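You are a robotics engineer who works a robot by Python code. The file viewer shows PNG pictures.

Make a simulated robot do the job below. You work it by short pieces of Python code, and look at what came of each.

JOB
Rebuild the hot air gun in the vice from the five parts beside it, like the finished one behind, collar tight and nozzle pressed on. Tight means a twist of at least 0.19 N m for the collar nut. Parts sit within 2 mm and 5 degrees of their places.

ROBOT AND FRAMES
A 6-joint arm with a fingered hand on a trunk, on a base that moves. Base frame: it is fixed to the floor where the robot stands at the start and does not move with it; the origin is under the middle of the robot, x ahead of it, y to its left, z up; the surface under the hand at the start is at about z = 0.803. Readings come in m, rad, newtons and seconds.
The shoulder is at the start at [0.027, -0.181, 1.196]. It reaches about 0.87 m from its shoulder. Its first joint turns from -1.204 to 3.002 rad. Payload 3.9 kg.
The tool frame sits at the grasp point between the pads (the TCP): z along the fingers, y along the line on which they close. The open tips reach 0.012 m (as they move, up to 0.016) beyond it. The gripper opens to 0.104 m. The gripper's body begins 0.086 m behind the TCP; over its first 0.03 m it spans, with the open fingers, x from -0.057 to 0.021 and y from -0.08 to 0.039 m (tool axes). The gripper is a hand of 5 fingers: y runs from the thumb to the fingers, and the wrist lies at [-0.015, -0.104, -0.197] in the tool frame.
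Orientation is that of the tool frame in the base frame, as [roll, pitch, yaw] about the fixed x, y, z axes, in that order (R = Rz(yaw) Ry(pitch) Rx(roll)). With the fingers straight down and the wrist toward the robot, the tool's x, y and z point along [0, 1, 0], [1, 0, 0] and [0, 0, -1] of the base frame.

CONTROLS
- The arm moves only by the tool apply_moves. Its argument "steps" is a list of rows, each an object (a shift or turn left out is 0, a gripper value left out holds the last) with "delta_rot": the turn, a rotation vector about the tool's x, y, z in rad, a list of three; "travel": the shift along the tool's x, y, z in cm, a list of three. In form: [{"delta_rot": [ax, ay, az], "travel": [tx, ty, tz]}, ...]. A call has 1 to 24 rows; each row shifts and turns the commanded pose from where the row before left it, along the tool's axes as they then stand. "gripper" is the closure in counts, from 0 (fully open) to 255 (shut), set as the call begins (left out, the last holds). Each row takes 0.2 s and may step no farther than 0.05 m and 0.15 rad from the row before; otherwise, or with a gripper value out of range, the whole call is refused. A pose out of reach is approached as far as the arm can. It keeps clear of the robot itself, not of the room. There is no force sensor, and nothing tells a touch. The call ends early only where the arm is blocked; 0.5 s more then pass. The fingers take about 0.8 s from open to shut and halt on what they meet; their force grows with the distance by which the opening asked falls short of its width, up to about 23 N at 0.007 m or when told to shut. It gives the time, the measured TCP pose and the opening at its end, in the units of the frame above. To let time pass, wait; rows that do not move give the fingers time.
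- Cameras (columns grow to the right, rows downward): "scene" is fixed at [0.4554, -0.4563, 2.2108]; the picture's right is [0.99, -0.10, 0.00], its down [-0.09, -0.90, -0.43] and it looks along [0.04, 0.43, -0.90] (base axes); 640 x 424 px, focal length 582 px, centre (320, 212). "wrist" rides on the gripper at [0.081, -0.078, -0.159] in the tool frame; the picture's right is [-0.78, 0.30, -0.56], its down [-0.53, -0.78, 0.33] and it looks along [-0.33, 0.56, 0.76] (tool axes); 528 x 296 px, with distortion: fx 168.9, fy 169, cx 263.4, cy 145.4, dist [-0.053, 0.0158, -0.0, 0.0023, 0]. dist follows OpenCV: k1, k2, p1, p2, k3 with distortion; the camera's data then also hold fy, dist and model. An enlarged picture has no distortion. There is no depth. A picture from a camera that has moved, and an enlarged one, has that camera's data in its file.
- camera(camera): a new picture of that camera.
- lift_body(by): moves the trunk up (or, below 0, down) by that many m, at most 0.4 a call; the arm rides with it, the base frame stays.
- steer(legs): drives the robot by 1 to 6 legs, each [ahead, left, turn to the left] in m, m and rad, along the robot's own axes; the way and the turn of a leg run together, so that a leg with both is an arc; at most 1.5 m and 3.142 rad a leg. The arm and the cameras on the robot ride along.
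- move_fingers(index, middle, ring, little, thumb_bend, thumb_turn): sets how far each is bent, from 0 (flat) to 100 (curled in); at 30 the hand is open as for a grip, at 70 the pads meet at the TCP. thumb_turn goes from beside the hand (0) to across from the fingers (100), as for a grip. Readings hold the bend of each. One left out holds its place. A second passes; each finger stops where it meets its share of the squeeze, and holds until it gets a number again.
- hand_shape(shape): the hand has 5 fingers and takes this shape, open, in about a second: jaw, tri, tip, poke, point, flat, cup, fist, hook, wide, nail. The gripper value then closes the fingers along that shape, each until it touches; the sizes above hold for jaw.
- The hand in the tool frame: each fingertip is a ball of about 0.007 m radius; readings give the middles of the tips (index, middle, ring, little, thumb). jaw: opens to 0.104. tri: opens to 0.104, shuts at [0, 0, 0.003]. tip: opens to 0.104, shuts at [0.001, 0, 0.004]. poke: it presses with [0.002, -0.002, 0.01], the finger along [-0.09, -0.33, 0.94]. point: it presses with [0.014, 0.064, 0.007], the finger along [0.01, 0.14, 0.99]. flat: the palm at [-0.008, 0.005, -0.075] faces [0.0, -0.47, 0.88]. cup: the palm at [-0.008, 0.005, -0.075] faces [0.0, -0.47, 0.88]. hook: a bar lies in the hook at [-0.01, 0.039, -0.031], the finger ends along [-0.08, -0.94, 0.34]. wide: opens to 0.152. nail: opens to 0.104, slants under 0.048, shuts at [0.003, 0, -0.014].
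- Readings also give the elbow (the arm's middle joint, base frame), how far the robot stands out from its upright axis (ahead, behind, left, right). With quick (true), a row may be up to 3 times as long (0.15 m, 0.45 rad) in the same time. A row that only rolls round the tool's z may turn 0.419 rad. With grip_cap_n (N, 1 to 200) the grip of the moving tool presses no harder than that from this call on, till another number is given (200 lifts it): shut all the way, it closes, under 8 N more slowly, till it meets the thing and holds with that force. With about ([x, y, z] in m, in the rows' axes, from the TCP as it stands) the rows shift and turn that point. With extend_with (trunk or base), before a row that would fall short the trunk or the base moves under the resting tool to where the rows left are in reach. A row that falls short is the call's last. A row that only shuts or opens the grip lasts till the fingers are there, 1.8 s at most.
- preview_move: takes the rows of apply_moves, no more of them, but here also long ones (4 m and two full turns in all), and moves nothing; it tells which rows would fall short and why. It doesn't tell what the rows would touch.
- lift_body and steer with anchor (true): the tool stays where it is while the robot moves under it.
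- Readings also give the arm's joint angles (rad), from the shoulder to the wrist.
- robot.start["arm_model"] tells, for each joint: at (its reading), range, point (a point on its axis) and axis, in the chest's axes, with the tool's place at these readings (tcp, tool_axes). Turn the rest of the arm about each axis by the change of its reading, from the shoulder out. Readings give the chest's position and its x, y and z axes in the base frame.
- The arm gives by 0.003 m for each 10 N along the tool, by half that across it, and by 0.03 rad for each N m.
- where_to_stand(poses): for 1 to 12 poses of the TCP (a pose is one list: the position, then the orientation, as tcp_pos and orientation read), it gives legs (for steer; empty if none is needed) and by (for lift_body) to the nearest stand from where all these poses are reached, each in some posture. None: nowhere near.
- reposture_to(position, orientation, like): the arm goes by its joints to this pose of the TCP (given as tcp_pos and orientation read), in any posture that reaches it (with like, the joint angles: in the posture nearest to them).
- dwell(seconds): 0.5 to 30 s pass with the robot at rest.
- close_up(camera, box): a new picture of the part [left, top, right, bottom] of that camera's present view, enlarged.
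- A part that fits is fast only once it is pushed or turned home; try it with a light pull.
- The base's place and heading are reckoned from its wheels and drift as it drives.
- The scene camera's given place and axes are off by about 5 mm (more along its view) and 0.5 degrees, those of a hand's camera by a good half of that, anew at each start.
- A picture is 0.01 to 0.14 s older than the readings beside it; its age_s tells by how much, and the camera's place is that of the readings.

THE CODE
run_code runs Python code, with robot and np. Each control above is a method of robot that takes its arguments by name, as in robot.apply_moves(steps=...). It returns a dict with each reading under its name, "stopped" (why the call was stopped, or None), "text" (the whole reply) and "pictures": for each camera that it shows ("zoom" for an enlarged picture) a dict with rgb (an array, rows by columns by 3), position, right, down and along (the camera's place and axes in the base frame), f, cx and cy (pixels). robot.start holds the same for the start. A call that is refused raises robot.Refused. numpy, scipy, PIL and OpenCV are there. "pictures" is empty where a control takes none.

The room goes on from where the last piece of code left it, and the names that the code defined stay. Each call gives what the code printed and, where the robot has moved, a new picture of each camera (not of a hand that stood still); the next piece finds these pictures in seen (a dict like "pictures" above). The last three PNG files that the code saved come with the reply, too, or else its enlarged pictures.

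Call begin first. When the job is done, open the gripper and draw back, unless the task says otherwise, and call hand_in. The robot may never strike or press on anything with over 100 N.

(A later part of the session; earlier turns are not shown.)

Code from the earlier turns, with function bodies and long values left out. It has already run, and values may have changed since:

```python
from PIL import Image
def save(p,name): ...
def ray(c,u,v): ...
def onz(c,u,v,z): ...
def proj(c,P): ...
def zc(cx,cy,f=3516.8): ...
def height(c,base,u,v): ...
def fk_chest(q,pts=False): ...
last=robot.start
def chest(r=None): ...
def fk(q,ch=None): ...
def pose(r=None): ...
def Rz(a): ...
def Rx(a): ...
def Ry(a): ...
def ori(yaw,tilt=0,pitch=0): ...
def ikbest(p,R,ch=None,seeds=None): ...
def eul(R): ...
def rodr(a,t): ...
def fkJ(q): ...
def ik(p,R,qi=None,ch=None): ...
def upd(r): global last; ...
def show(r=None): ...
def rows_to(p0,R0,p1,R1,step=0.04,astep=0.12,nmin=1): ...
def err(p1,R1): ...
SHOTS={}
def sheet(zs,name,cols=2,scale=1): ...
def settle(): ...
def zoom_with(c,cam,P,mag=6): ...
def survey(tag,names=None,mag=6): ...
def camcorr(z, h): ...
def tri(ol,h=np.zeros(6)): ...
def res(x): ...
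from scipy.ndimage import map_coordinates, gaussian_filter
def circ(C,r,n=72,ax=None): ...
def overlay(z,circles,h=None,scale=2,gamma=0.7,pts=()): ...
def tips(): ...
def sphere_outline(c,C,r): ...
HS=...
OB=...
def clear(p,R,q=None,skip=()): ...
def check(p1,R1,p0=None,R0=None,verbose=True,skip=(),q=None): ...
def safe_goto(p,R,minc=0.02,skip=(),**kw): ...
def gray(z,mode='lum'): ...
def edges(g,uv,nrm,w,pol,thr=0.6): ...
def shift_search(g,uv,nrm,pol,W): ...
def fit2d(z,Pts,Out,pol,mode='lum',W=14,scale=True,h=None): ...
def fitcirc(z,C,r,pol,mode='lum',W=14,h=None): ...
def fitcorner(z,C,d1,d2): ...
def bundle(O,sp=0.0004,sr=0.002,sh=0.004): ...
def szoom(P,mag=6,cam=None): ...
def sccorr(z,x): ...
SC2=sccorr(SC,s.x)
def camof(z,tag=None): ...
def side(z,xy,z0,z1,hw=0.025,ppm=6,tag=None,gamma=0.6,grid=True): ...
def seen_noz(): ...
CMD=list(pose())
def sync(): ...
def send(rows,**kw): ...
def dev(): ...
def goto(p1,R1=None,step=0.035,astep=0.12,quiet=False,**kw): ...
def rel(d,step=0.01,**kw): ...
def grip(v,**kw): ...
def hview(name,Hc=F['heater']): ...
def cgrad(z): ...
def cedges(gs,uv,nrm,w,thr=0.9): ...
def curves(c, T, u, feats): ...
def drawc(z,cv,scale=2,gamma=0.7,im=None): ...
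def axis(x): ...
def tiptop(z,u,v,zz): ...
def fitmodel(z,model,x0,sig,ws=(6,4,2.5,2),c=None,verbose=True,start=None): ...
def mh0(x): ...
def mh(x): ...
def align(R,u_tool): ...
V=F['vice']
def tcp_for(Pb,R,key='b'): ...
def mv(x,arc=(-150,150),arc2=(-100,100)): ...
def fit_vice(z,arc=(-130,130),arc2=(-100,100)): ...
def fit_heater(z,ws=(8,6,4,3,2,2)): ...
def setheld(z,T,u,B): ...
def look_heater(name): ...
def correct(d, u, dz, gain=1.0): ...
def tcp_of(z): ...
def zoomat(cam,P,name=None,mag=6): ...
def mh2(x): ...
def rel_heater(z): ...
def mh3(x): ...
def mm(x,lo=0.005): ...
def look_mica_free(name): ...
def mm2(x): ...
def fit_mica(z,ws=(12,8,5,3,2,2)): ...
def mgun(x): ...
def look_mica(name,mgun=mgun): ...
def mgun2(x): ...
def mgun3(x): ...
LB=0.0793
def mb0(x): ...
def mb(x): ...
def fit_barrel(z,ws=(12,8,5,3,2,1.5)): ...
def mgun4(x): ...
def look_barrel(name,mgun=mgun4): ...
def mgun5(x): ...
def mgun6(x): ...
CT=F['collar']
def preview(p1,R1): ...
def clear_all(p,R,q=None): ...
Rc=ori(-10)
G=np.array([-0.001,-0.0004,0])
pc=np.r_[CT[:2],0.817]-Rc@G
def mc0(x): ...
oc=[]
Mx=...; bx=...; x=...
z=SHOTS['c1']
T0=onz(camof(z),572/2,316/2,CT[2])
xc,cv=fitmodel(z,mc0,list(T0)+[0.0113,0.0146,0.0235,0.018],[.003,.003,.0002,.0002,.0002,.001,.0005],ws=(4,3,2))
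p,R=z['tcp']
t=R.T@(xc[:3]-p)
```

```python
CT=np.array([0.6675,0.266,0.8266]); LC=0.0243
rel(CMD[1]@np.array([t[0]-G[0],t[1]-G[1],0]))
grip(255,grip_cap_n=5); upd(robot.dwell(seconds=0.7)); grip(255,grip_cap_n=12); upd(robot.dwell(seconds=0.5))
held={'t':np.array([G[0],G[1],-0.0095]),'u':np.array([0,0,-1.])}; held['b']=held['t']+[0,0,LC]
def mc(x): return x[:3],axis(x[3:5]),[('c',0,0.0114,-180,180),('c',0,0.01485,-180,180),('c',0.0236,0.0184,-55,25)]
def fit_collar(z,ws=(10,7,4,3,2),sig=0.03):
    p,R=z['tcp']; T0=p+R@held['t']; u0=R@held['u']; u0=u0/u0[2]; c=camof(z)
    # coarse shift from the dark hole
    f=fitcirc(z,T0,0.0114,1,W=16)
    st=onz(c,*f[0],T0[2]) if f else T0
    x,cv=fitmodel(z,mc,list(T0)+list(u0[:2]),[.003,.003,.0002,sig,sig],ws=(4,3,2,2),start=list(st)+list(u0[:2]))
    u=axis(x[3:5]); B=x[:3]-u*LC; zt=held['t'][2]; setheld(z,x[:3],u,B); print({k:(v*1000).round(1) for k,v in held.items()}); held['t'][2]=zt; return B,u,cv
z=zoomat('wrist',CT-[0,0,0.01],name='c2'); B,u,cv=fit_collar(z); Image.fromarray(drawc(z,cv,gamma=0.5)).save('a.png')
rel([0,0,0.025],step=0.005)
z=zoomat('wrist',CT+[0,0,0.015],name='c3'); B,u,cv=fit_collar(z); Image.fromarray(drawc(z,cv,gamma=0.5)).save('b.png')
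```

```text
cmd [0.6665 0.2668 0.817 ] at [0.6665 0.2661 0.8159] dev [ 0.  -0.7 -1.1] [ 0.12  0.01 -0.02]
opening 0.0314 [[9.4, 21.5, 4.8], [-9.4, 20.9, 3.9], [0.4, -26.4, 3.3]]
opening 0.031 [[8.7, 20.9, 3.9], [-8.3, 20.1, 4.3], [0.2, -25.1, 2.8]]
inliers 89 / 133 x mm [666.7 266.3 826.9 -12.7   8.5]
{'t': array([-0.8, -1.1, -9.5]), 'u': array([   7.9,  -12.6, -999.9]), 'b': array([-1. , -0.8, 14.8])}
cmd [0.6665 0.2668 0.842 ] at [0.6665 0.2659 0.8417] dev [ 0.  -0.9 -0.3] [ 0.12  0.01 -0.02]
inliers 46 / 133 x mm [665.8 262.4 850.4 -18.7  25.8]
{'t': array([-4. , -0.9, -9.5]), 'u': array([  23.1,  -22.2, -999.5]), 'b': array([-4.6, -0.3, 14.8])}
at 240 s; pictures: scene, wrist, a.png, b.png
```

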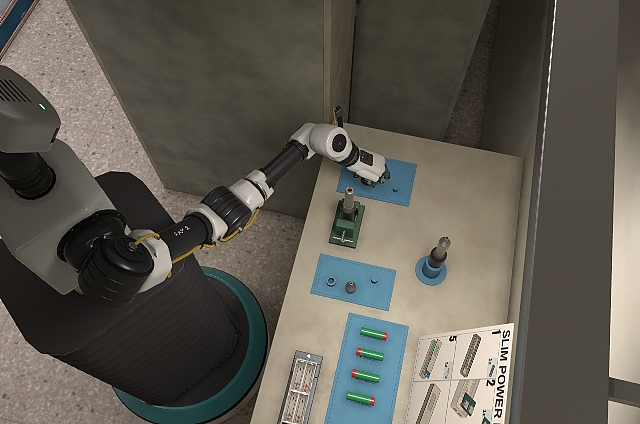

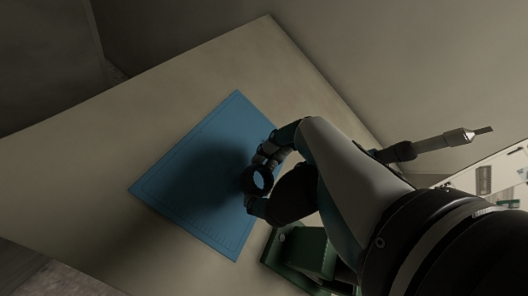

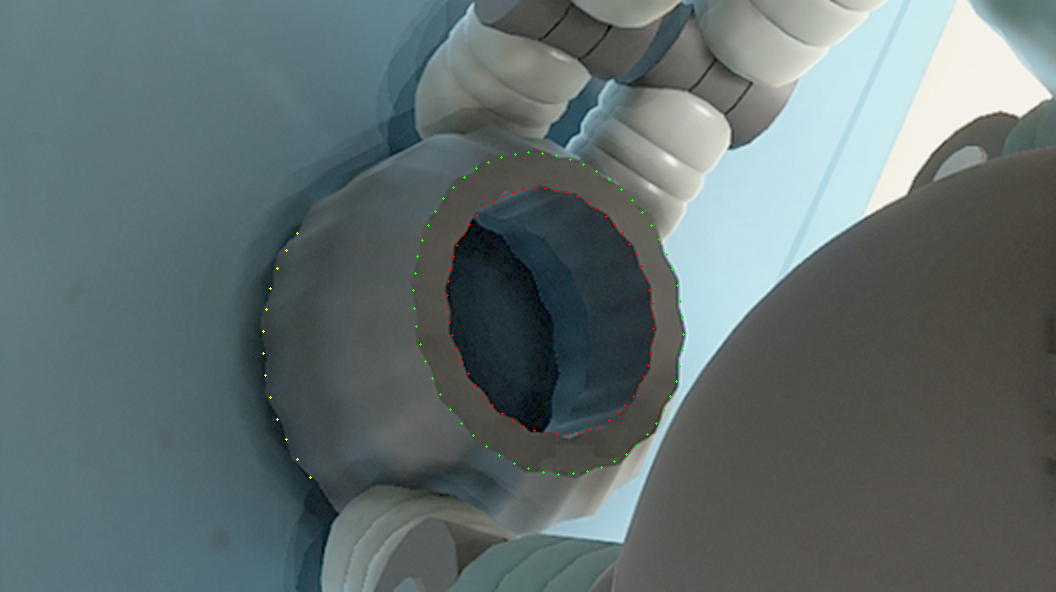

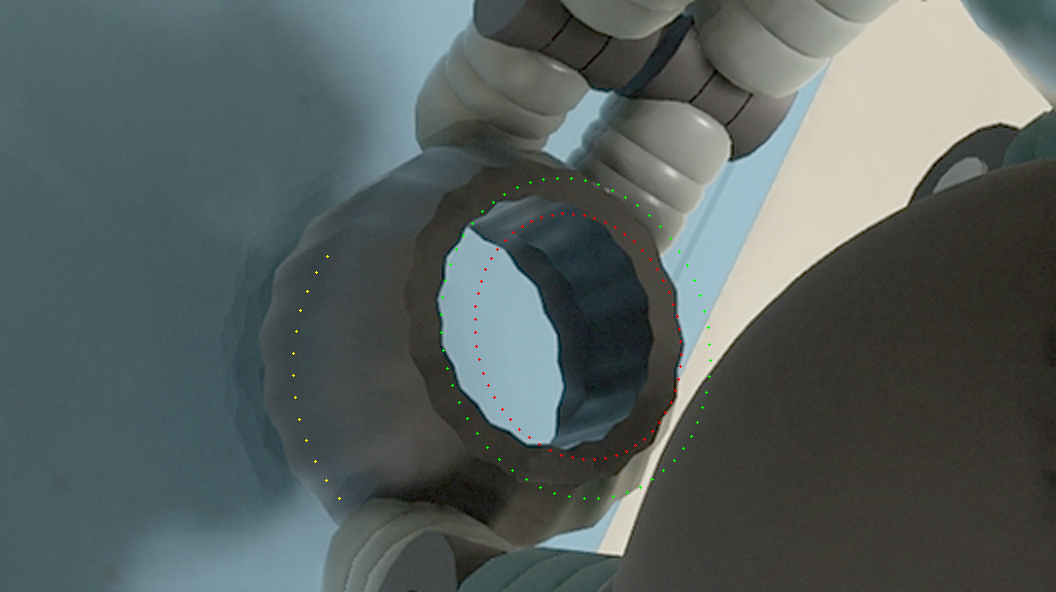

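```python
def coarse(z,cv,W=12):
    gs=cgrad(z); uv=np.concatenate([a for a,b in cv]); n=np.concatenate([b for a,b in cv])
    dd=np.arange(-W,W+1); DX,DY=np.meshgrid(dd,dd); X=uv[:,0,None]+DX.ravel();Y=uv[:,1,None]+DY.ravel(); tot=0
    for g in gs:
        gy,gx=np.gradient(g); tot=tot+(map_coordinates(gx,[Y,X],order=1,mode='nearest')*n[:,0,None]+map_coordinates(gy,[Y,X],order=1,mode='nearest')*n[:,1,None])**2
    sc=np.sqrt(np.clip(np.sqrt(tot/3),0,3)).mean(0); k=sc.argmax(); return np.array([DX.ravel()[k],DY.ravel()[k]],float)
def fit_held(z,model,L,sig=0.03,W=12,ws=(4,3,2,2)):
    p,R=z['tcp']; T0=p+R@held['t']; u0=R@held['u']; u0=u0/u0[2]; c=camof(z); x0=list(T0)+list(u0[:2])
    sh=coarse(z,curves(c,*model(np.array(x0))),W); st=onz(c,*(proj(c,T0)[0]+sh),T0[2])
    x,cv=fitmodel(z,model,x0,[.003,.003,.0002,sig,sig],ws=ws,start=list(st)+list(u0[:2]))
    u=axis(x[3:5]); B=x[:3]-u*L; zt=held['t'][2]; setheld(z,x[:3],u,B); print({k:(v*1000).round(1) for k,v in held.items()}); held['t'][2]=zt; return B,u,cv
def mc(x): return x[:3],axis(x[3:5]),[('c',0,0.0114,-180,180),('c',0,0.01485,-180,180),('c',0.0236,0.0184,-60,35)]
held={'t':np.array([-0.0008,-0.0011,-0.0095]),'u':np.array([0,0,-1.])}
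B,u,cv=fit_held(SHOTS['c3'],mc,LC); Image.fromarray(drawc(SHOTS['c3'],cv,gamma=0.5)).save('a.png')
OB.pop('collar')
safe_goto(np.r_[CMD[0][:2],1.04],Rc,step=0.03,minc=0.01)
z=zoomat('wrist',CMD[0]+[0,0,0.0],name='c4'); B,u,cv=fit_held(z,mc,LC); Image.fromarray(drawc(z,cv,gamma=0.5)).save('b.png')
```

```text
inliers 87 / 135 x mm [666.1 266.1 850.5  -9.6  32.2]
{'t': array([-0.4, -1.3, -9.5]), 'u': array([  31. ,  -14.4, -999.4]), 'b': array([-1.1, -1. , 14.8])}
ik [ 0.91 -0.28  0.    1.12 -0.68 -1.58  0.76] err 0.0 clear 0.037 table dq 0.05
cmd [0.6665 0.2668 1.04  ] at [0.6652 0.2662 1.0401] dev [-1.3 -0.6  0.1] [ 0.12  0.01 -0.02]
inliers 91 / 135 x mm [ 666.   266.2 1048.8   -0.7   20.9]
{'t': array([-1. , -1.1, -9.5]), 'u': array([  23.8,   -4.9, -999.7]), 'b': array([-1.6, -1. , 14.8])}
at 242 s; pictures: scene, wrist, a.png, b.png
```

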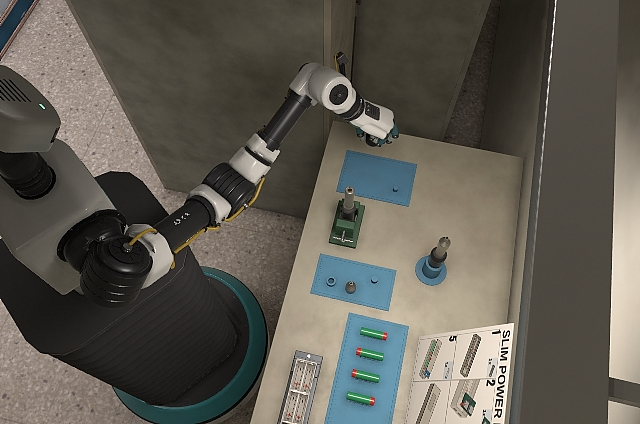

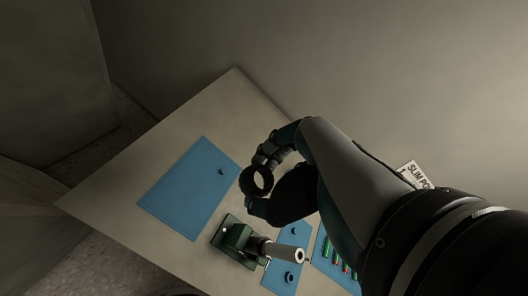

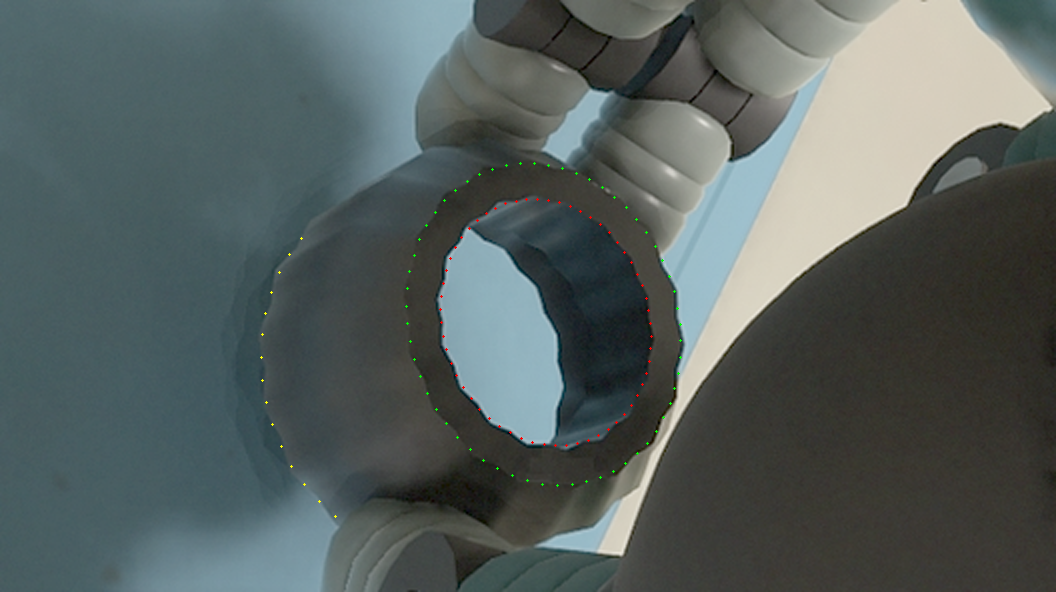

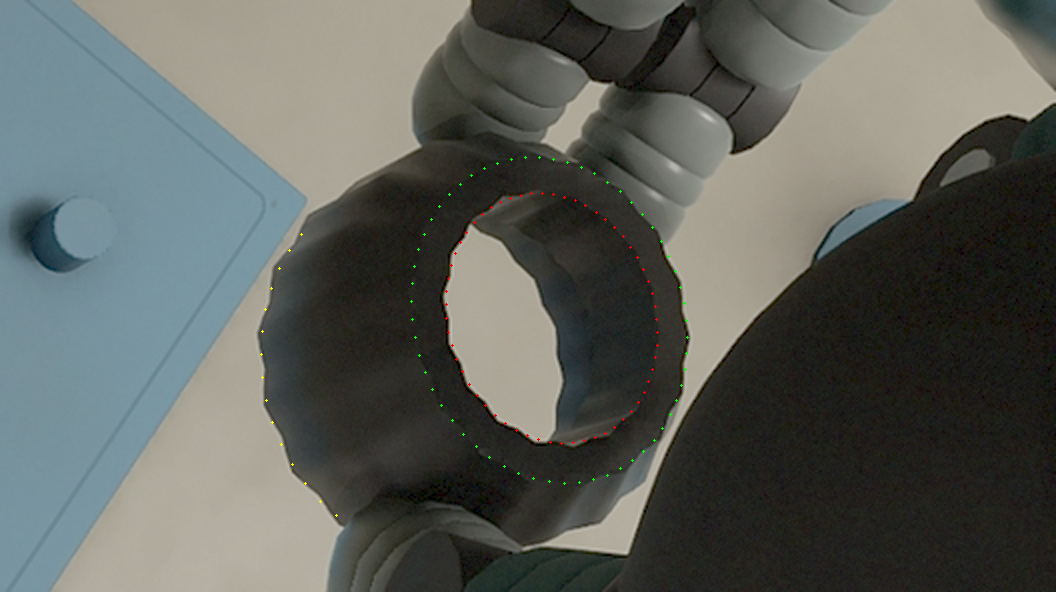

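```python
BTv=V+[-0.0004,0.0005,LB]
Ra=align(ori(25),held['u'])
print(preview(tcp_for(BTv+[0,0,0.022],Ra),Ra))
if safe_goto(tcp_for(BTv+[0,0,0.024],Ra),Ra,skip=('gun',),step=0.02):
    goto(tcp_for(BTv+[0,0,0.012],Ra),Ra,step=0.006)
def mgun7(x): return x[:3],axis([0,0]),[('l',-0.05,-0.006,0.011,1),('l',-0.05,-0.006,0.011,-1),('c',-0.0018,0.0134,-90,90),('c',-0.0018,0.011,-80,80)]
def look_collar(name,mg=mgun7):
    z=zoomat('wrist',CMD[0],name=name); B,u,cv=fit_held(z,mc,LC)
    z2=zoomat('wrist',V+[0,0,0.045],name=name+'v',mag=5); Vs,cv2_=fitmodel(z2,mg,V,[.003,.003,.0002],ws=(8,5,3,2))
    p,R=z2['tcp']; B=p+R@held['b']; u=R@held['u']; T=B+u*LC
    print('bottom-barrel mm',((B-Vs)*1000).round(2),'top-barrel',((T-Vs)*1000).round(2),'tilt deg',np.degrees(u[:2]).round(2),'barrel seen',((Vs-V)*1000).round(2),'tcp-cmd',((p-CMD[0])*1000).round(1))
    Image.fromarray(drawc(z,cv,gamma=0.5)).save(name+'.png'); Image.fromarray(drawc(z2,cv2_+curves(camof(z2),T,u,mc(np.zeros(5))[2]),gamma=0.6)).save(name+'v.png'); return (B+T)/2-Vs,u
d,u=look_collar('c5')
```

```text
every row is in reach
fingertips at the last pose, as now bent (base frame): [[0.611, 0.172, 1.033], [0.617, 0.155, 1.032], [0.604, 0.128, 1.102], [0.607, 0.118, 1.107], [0.573, 0.143, 1.033]]
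ik [ 0.57 -0.08  0.    1.93 -0.15 -1.84  0.08] err 0.0 clear 0.107 vice dq 0.08
cmd [0.5958 0.155  1.0387] at [0.5966 0.1539 1.0379] dev [ 0.8 -1.1 -0.8] [-0.19 -0.23  0.17]
cmd [0.5958 0.155  1.0267] at [0.596  0.1554 1.0274] dev [0.2 0.4 0.7] [-0.09 -0.06 -0.06]
inliers 95 / 135 x mm [ 595.   155.1 1036.6    4.9   -0.6]
{'t': array([-0.5, -1.1, -9.5]), 'u': array([  17.4,   -0.6, -999.8]), 'b': array([-0.9, -1.1, 14.8])}
inliers 83 / 96 x mm [595.1 155.2 920.6]
bottom-barrel mm [-0.24 -0.11 91.67] top-barrel [ -0.12  -0.13 115.97] tilt deg [ 0.28 -0.04] barrel seen [-0.65  2.24 -0.01] tcp-cmd [-0.1  1.1  0.4]
at 245 s; pictures: scene, wrist, c5.png, c5v.png
```

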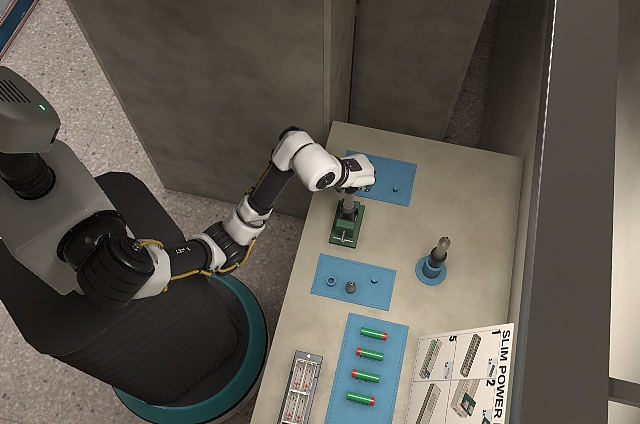

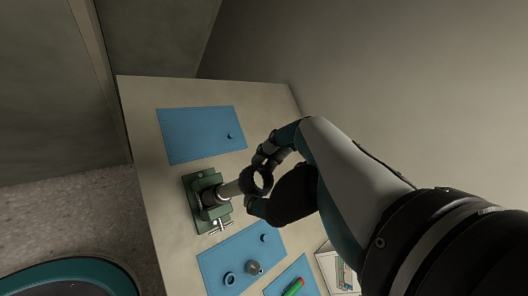

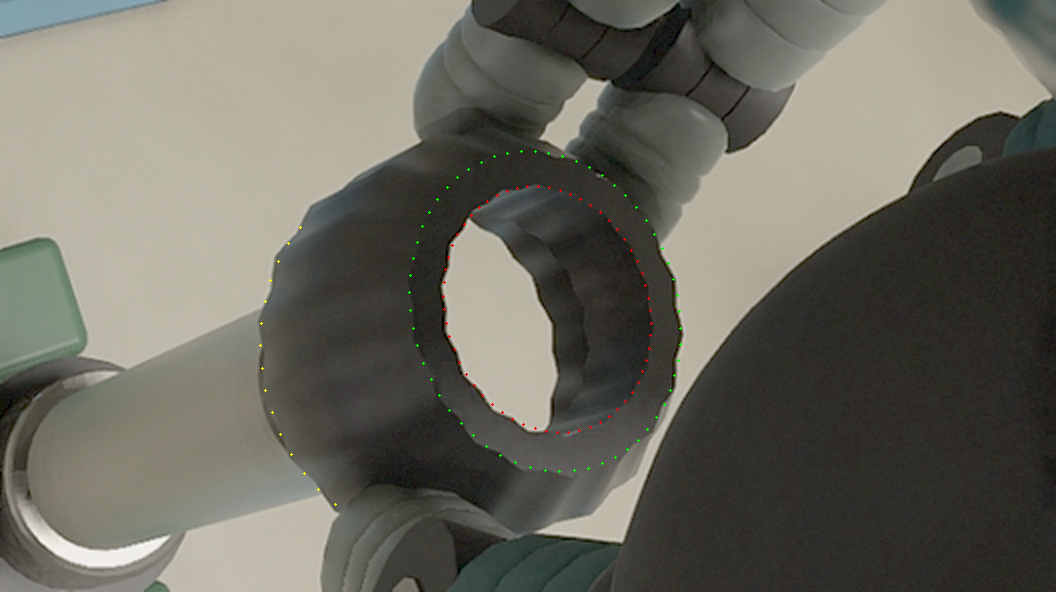

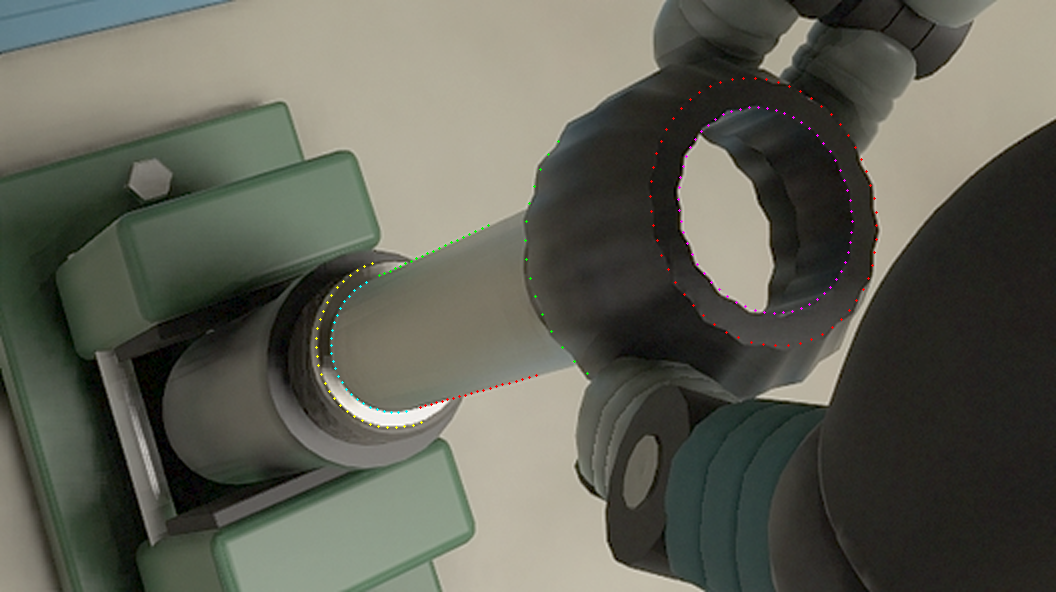

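```python
rel([0,0,-0.020],step=0.003)
d,u=look_collar('c6')
rel([-0.6*d[0],-0.6*d[1],-0.002],step=0.002)
for i in range(5):
    rel([0,0,-0.003],step=0.001)
    if dev()[0][2]>2.8: break
d,u=look_collar('c7')
```

```text
cmd [0.5958 0.155  1.0067] at [0.5956 0.1551 1.006 ] dev [-0.2  0.1 -0.7] [-0.09 -0.06 -0.06]
inliers 94 / 135 x mm [ 596.6  154.1 1015.5    8.3   -5. ]
{'t': array([-1. , -1.1, -9.5]), 'u': array([  12.2,    0.9, -999.9]), 'b': array([-1.3, -1.1, 14.8])}
inliers 76 / 96 x mm [596.5 155.  920.6]
bottom-barrel mm [-0.12 -0.77 70.59] top-barrel [ 0.08 -0.9  94.89] tilt deg [ 0.47 -0.29] barrel seen [ 0.69  2.02 -0.01] tcp-cmd [ 1.2  0.6 -0.7]
cmd [0.5958 0.1555 1.0047] at [0.5969 0.1547 1.0045] dev [ 1.1 -0.8 -0.2] [-0.09 -0.06 -0.06]
cmd [0.5958 0.1555 1.0017] at [0.596  0.1557 1.002 ] dev [0.2 0.2 0.3] [-0.09 -0.06 -0.06]
cmd [0.5958 0.1555 0.9987] at [0.5959 0.1537 0.9988] dev [ 0.1 -1.8  0.1] [-0.09 -0.06 -0.06]
cmd [0.5958 0.1555 0.9957] at [0.5956 0.1555 0.9971] dev [-0.2 -0.   1.4] [-0.09 -0.06 -0.06]
cmd [0.5958 0.1555 0.9927] at [0.5952 0.154  0.9937] dev [-0.6 -1.5  1. ] [-0.09 -0.06 -0.06]
cmd [0.5958 0.1555 0.9897] at [0.5951 0.1547 0.9894] dev [-0.7 -0.8 -0.3] [-0.09 -0.06 -0.06]
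inliers 100 / 135 x mm [595.1 154.4 999.4   1.6  -9.6]
{'t': array([-0.6, -1.4, -9.5]), 'u': array([   9.2,   -8.3, -999.9]), 'b': array([-0.8, -1.2, 14.8])}
inliers 66 / 96 x mm [595.3 154.3 920.6]
bottom-barrel mm [-0.28  0.39 54.51] top-barrel [-0.24  0.16 78.81] tilt deg [ 0.09 -0.55] barrel seen [-0.48  1.3  -0.  ] tcp-cmd [0.1 0.1 0.2]
at 253 s; pictures: scene, wrist, c6v.png, c7.png, c7v.png
```

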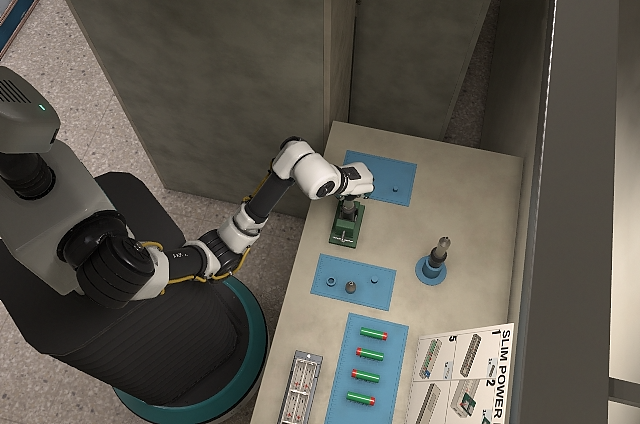

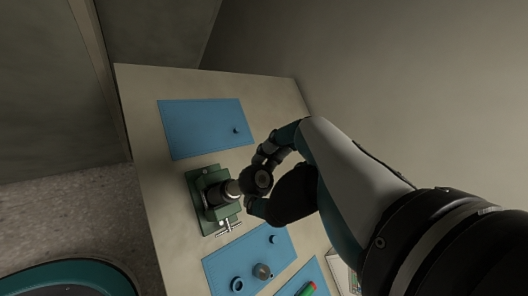

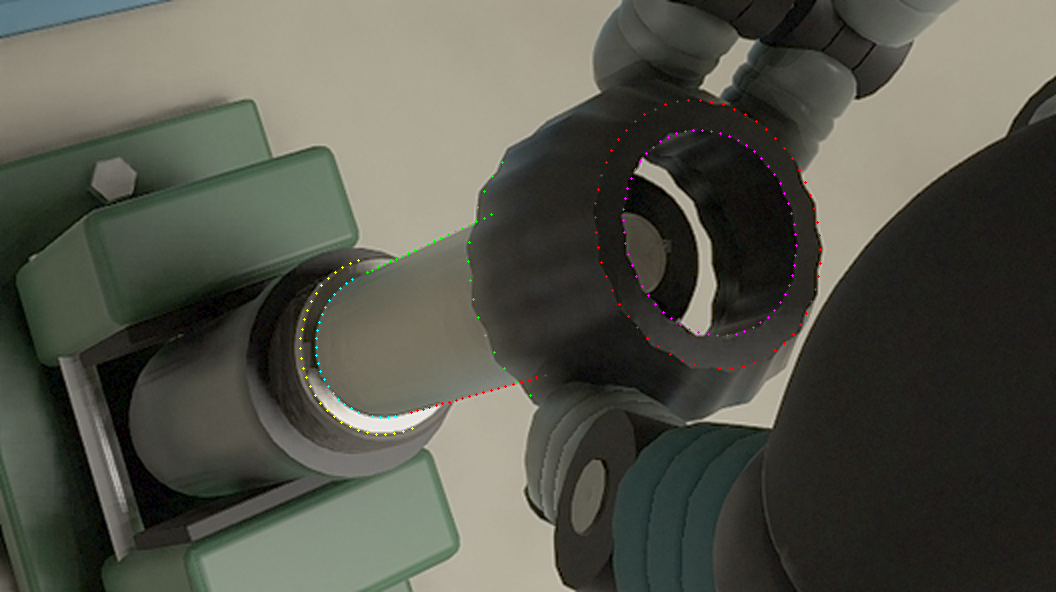

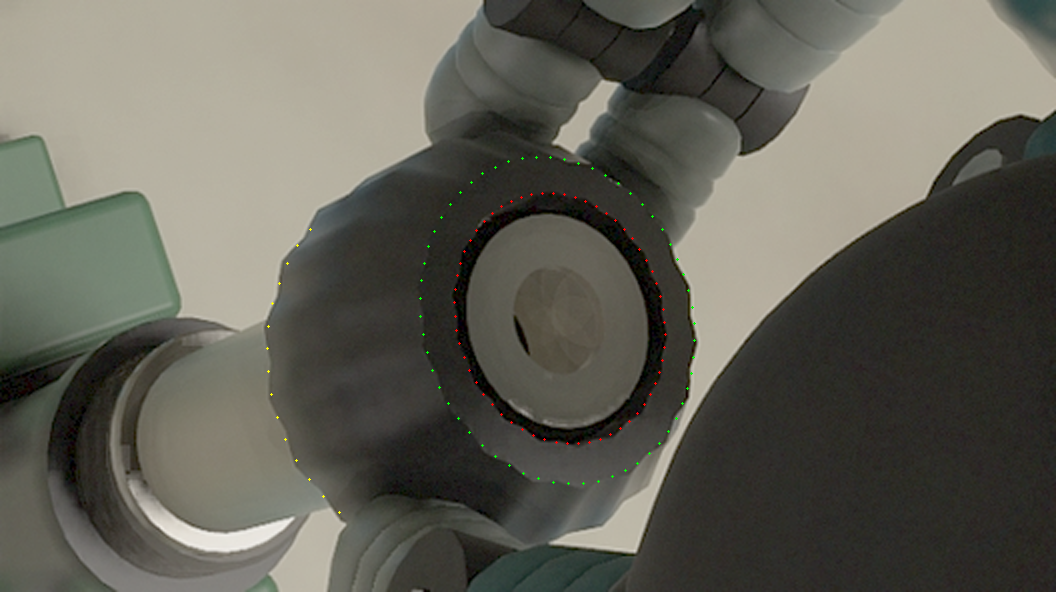

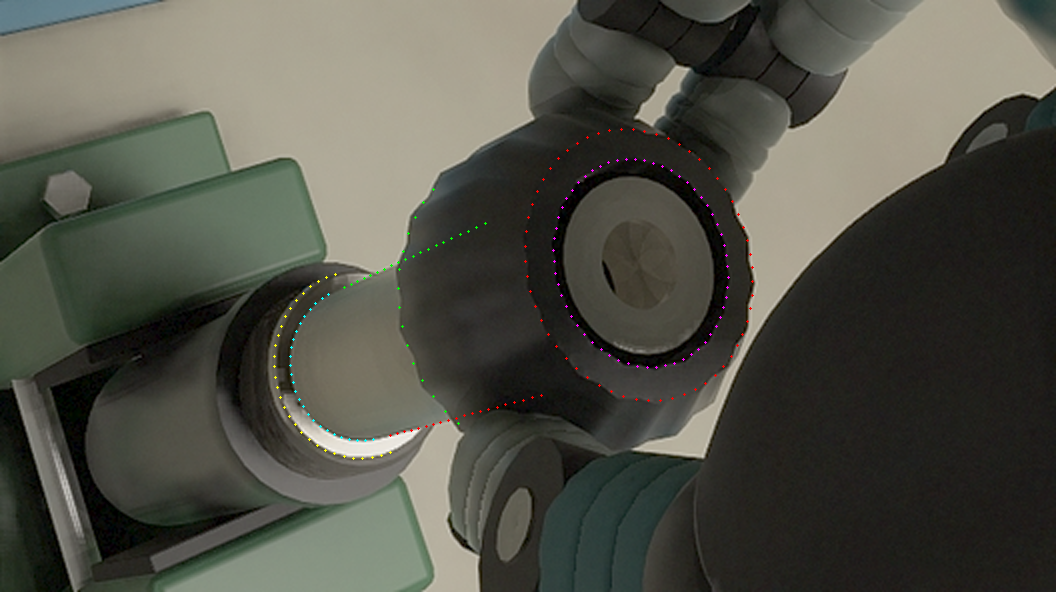

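```python
rel([0,-0.0003,0])
for i in range(4):
    rel([0,0,-0.011],step=0.003)
    if dev()[0][2]>2.8: break
def cview(name,mag=3.2):
    z=zoomat('wrist',CMD[0]+[0,0,0.012],name=name,mag=mag); p,R=z['tcp']; T=p+R@held['t']; u=R@held['u']
    cv=curves(camof(z),T,u,mc(np.zeros(5))[2])+curves(camof(z),V,np.array([0,0,1.]),[('c',0.0131,0.0178,-95,95),('c',-LB,0.0098,-180,180)])
    Image.fromarray(drawc(z,cv,gamma=0.55)).save(name+'.png'); print('collar bottom',((p+R@held['b'])-V)*1000)
cview('c8')
z=szoom(CMD[0],cam=SC2); Image.fromarray(drawc(z,[],scale=1,gamma=0.6)).save('b.png')
```

```text
cmd [0.5958 0.1552 0.9897] at [0.5953 0.1548 0.9888] dev [-0.5 -0.4 -0.9] [-0.09 -0.06 -0.06]
cmd [0.5958 0.1552 0.9787] at [0.5965 0.1546 0.9797] dev [ 0.7 -0.6  1. ] [-0.09 -0.06 -0.06]
cmd [0.5958 0.1552 0.9677] at [0.596  0.1545 0.9688] dev [ 0.2 -0.7  1.1] [-0.09 -0.06 -0.06]
cmd [0.5958 0.1552 0.9567] at [0.5945 0.1549 0.9572] dev [-1.3 -0.3  0.5] [-0.09 -0.06 -0.06]
cmd [0.5958 0.1552 0.9457] at [0.5965 0.1553 0.9471] dev [0.7 0.1 1.4] [-0.09 -0.06 -0.06]
collar bottom [ 0.2962  0.6552 12.2654]
at 258 s; pictures: scene, wrist, c8.png, b.png
```

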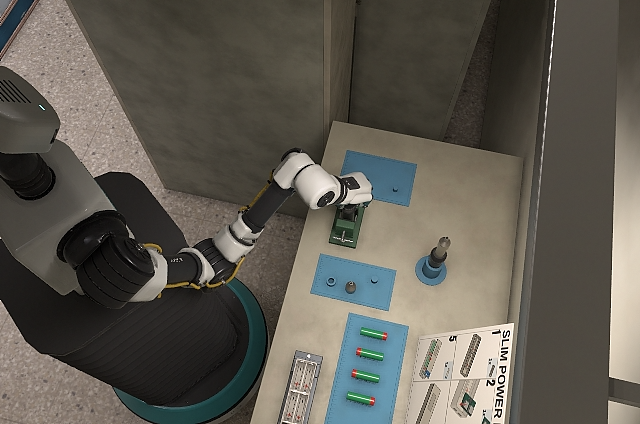

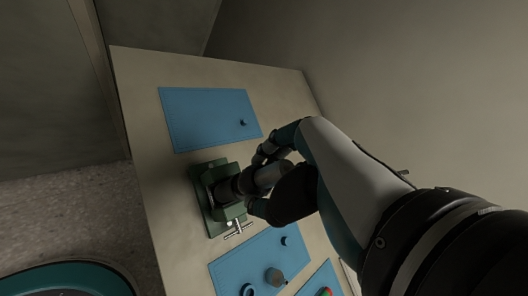

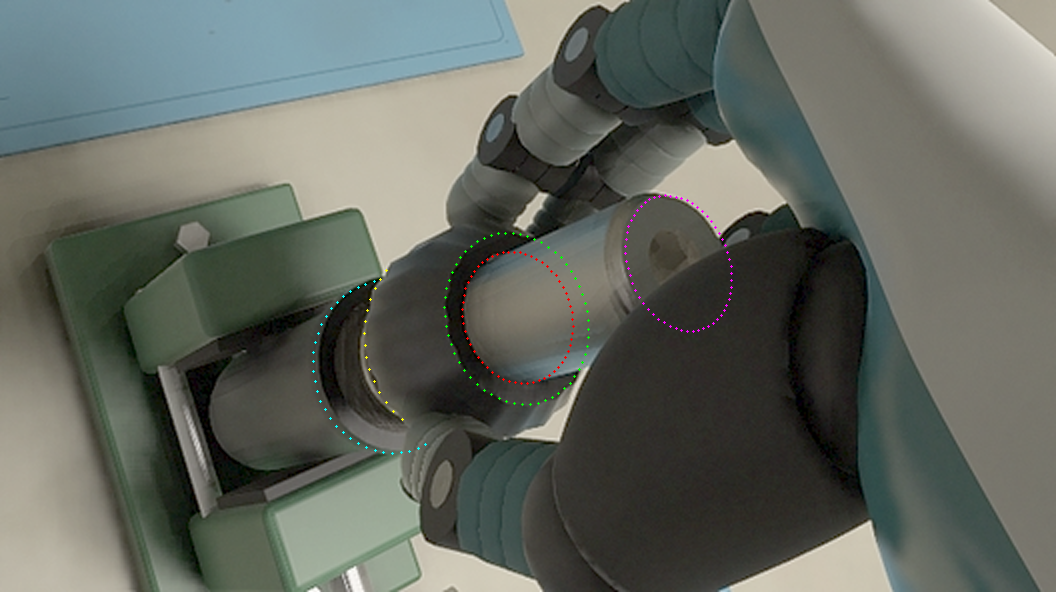

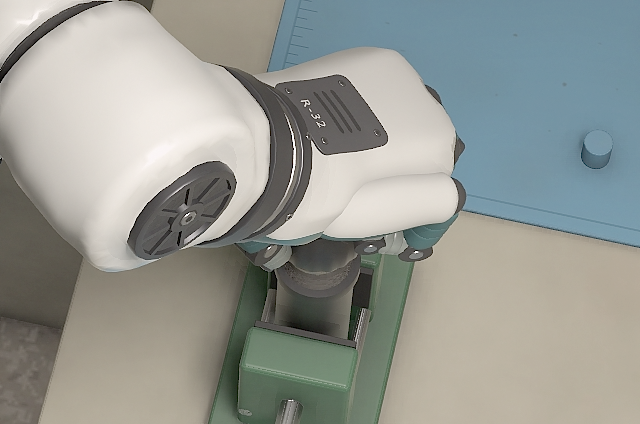

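```python
for i in range(8):
    rel([0,0,-0.0025],step=0.0013)
    if dev()[0][2]>2.8: break
cview('c9')
z=szoom(CMD[0],cam=SC2); Image.fromarray(drawc(z,[],scale=1,gamma=0.6)).save('b.png')
```

```text
cmd [0.5958 0.1552 0.9432] at [0.5948 0.1529 0.9463] dev [-1.  -2.3  3.1] [-0.09 -0.06 -0.06]
collar bottom [-0.3263 -0.3292  9.8756]
at 259 s; pictures: scene, wrist, c9.png, b.png
```

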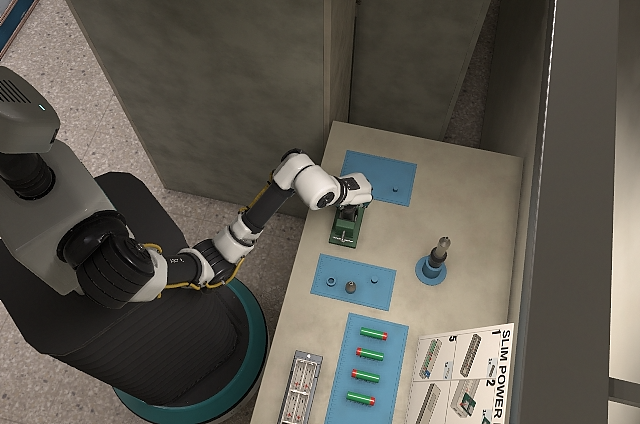

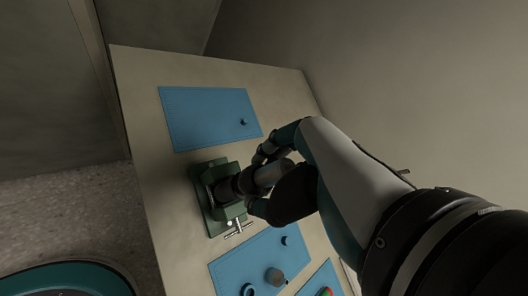

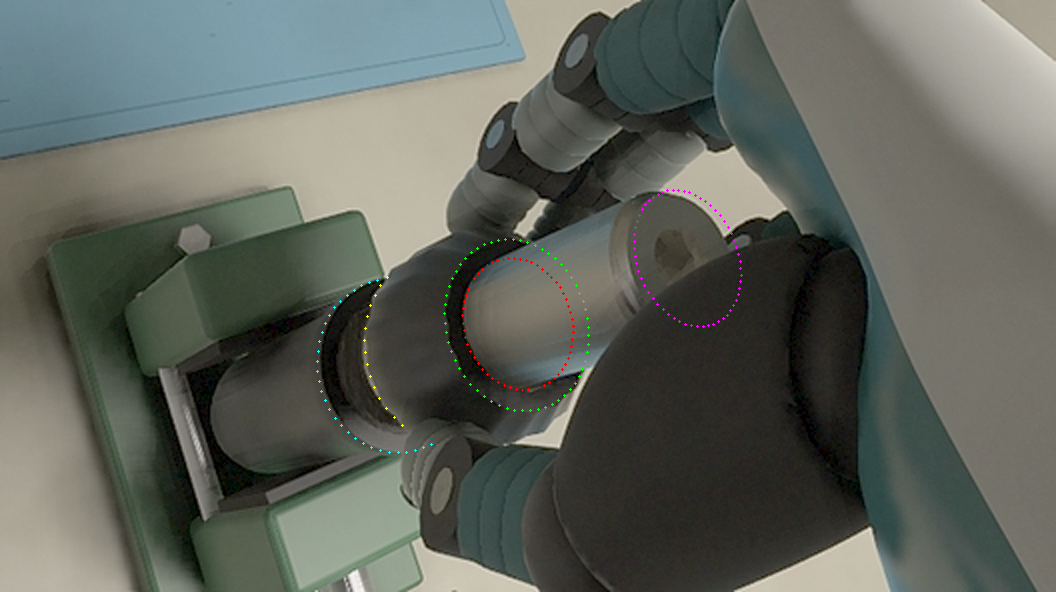

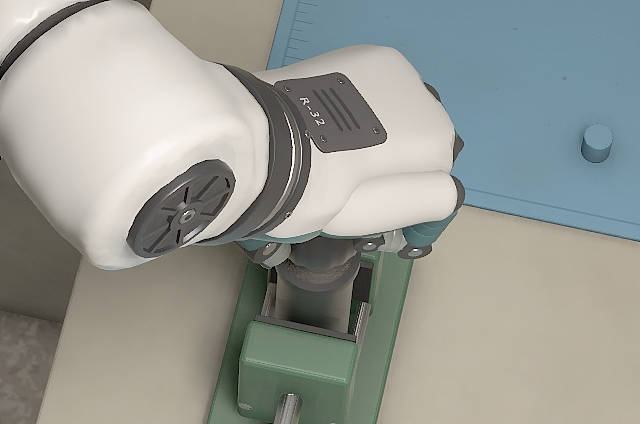

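```python
def dev2():
    a=dev()[0]; c=robot.camera(camera='wrist')['pictures']['wrist']; b=(tcp_of(c)[0]-CMD[0])*1000
    return (a+b)/2
for i in range(3):
    rel([0,0,-0.0015],step=0.0013,quiet=True); e=dev2(); print(CMD[0][2].round(4),e.round(1),dev()[1],last['bend'])
    if e[2]>3: break
cview('c10')
```

```text
0.9417 [-0.2 -0.7  1.5] [-0.09 -0.06 -0.06] [59.0, 60.0, 100.0, 100.0, 57.0, 100.0]
0.9402 [ 0.8 -0.3  1.3] [-0.09 -0.06 -0.06] [59.0, 60.0, 100.0, 100.0, 57.0, 100.0]
0.9387 [-0.6 -0.5  1.1] [-0.09 -0.06 -0.06] [59.0, 60.0, 100.0, 100.0, 57.0, 100.0]
collar bottom [-1.9315  0.9853  3.9694]
at 261 s; pictures: scene, wrist, c10.png
```

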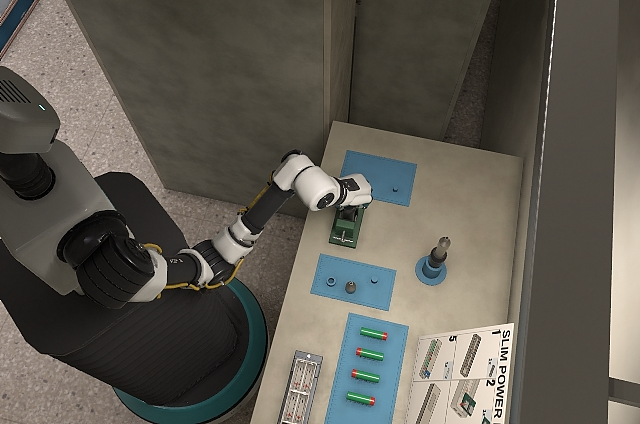

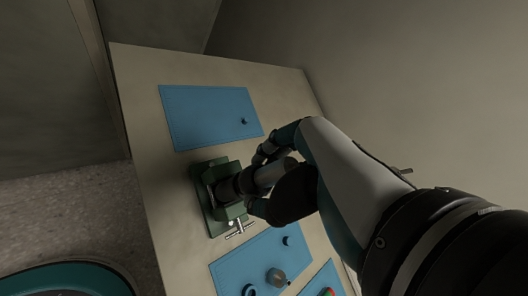

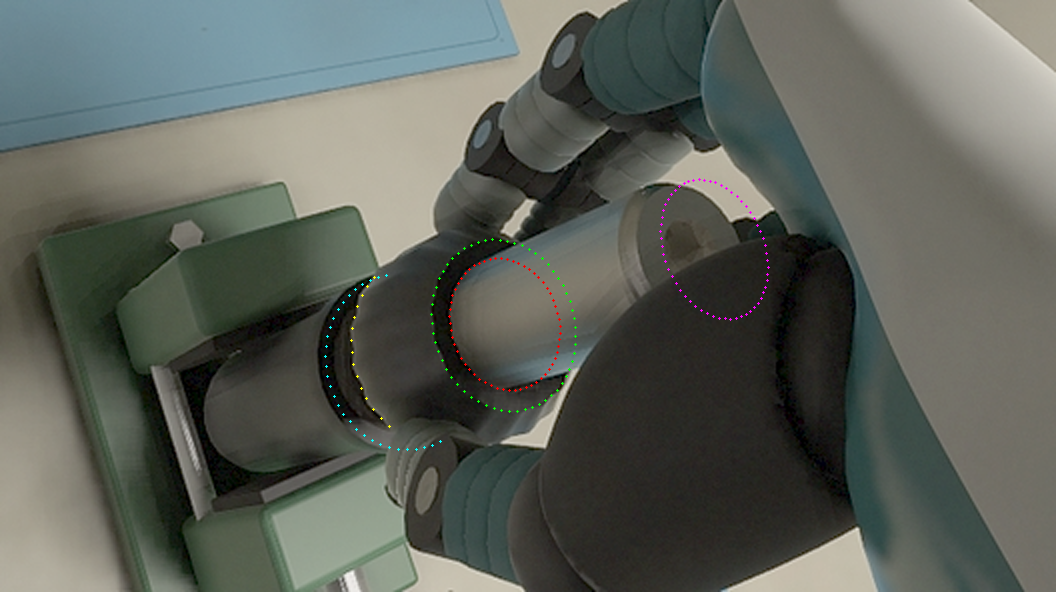

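```python
for i in range(8):
    rel([0,0,-0.0015],step=0.0013,quiet=True); e=dev2(); print(CMD[0][2].round(4),e.round(1),dev()[1],last['bend'])
    if e[2]>2.8: break
cview('c11')
z=szoom(CMD[0],cam=SC2); Image.fromarray(drawc(z,[],scale=1,gamma=0.6)).save('b.png')
```

```text
0.9372 [-1.8 -1.   0.9] [-0.09 -0.06 -0.06] [59.0, 60.0, 100.0, 100.0, 57.0, 100.0]
0.9357 [ 0.1 -1.1  2.2] [-0.09 -0.06 -0.06] [59.0, 60.0, 100.0, 100.0, 57.0, 100.0]
0.9342 [ 0.5 -0.5  1.6] [-0.09 -0.06 -0.06] [59.0, 60.0, 100.0, 100.0, 57.0, 100.0]
0.9327 [-0.2 -0.5  0.5] [-0.09 -0.06 -0.06] [59.0, 61.0, 100.0, 100.0, 56.0, 100.0]
0.9312 [-0.1 -0.8  2.7] [-0.09 -0.06 -0.06] [59.0, 60.0, 100.0, 100.0, 57.0, 100.0]
0.9297 [ 0.4 -0.2  2.4] [-0.22 -0.18 -0.12] [59.0, 60.0, 100.0, 100.0, 57.0, 100.0]
0.9282 [ 0.5 -0.7  1.9] [-0.17 -0.16 -0.01] [59.0, 60.0, 100.0, 100.0, 57.0, 100.0]
0.9267 [0.7 0.2 3.2] [-0.22 -0.18 -0.06] [59.0, 60.0, 100.0, 100.0, 57.0, 100.0]
collar bottom [ 0.3811  1.7462 -5.8873]
at 266 s; pictures: scene, wrist, c11.png, b.png
```

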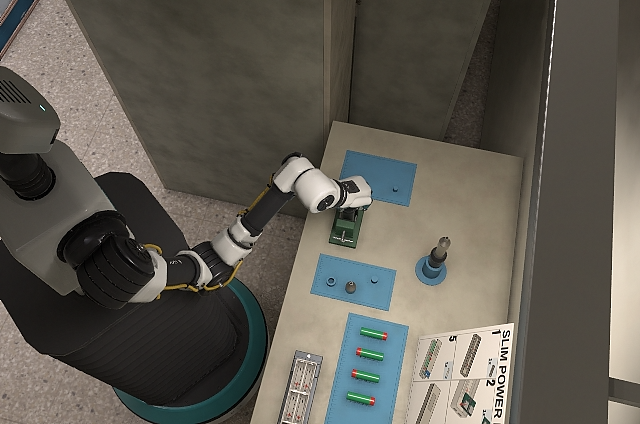

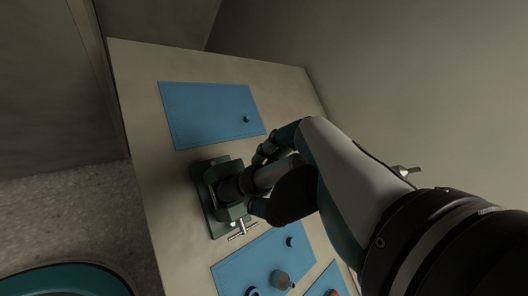

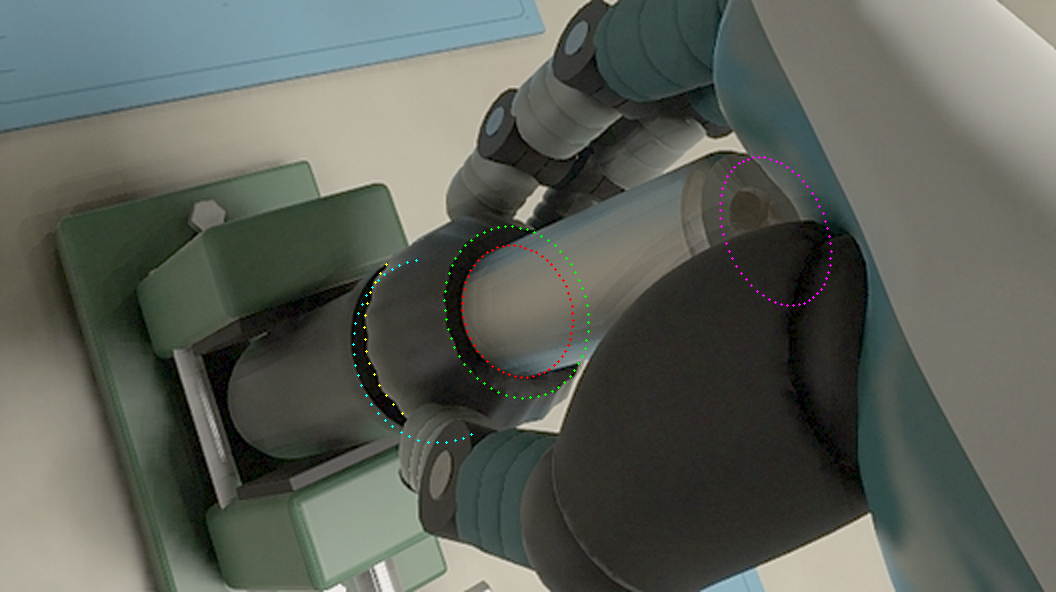

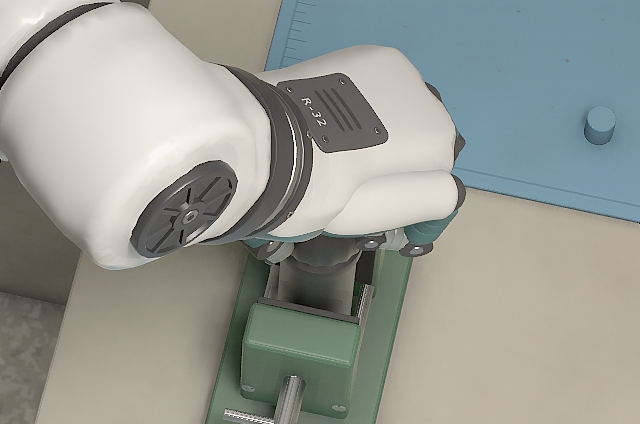

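```python
rel([0,0,0.002]); grip(110)
goto(CMD[0]+[0,0,0.085],None,step=0.008)
def mcol(x):
    # x: axis xy, handle-top z, collar-top depth below barrel top
    s=-LB+x[3]
    return x[:3],axis([0,0]),[('c',-LB,0.005,-180,180),('c',-LB,0.0098,-180,180),('l',-0.07,-0.03,0.011,1),('l',-0.07,-0.03,0.011,-1),('c',s,0.0114,-80,80),('c',s,0.01485,-100,100),('c',s+0.0236,0.0184,-70,70)]
z=zoomat('wrist',V+[0,0,0.035],name='c12',mag=4.5)
x,cv=fitmodel(z,mcol,list(V)+[0.061],[.003,.003,.0003,.004],ws=(8,5,3,2)); Image.fromarray(drawc(z,cv,gamma=0.5)).save('a.png')
z=szoom(V,cam=SC2); Image.fromarray(drawc(z,[],scale=1,gamma=0.6)).save('b.png')
```

```text
cmd [0.5958 0.1552 0.9287] at [0.596  0.1553 0.9305] dev [0.2 0.1 1.8] [-0.32 -0.23 -0.18]
opening 0.0591 [[9.4, 36.4, 4.4], [-9.3, 37.2, 4.2], [0.0, -36.8, 2.8]]
cmd [0.5958 0.1552 1.0137] at [0.5955 0.1552 1.0157] dev [-0.3 -0.   2. ] [-0.27 -0.08  0.11]
inliers 219 / 242 x mm [595.  154.6 920.6  57.2]
at 271 s; pictures: scene, wrist, a.png, b.png
```

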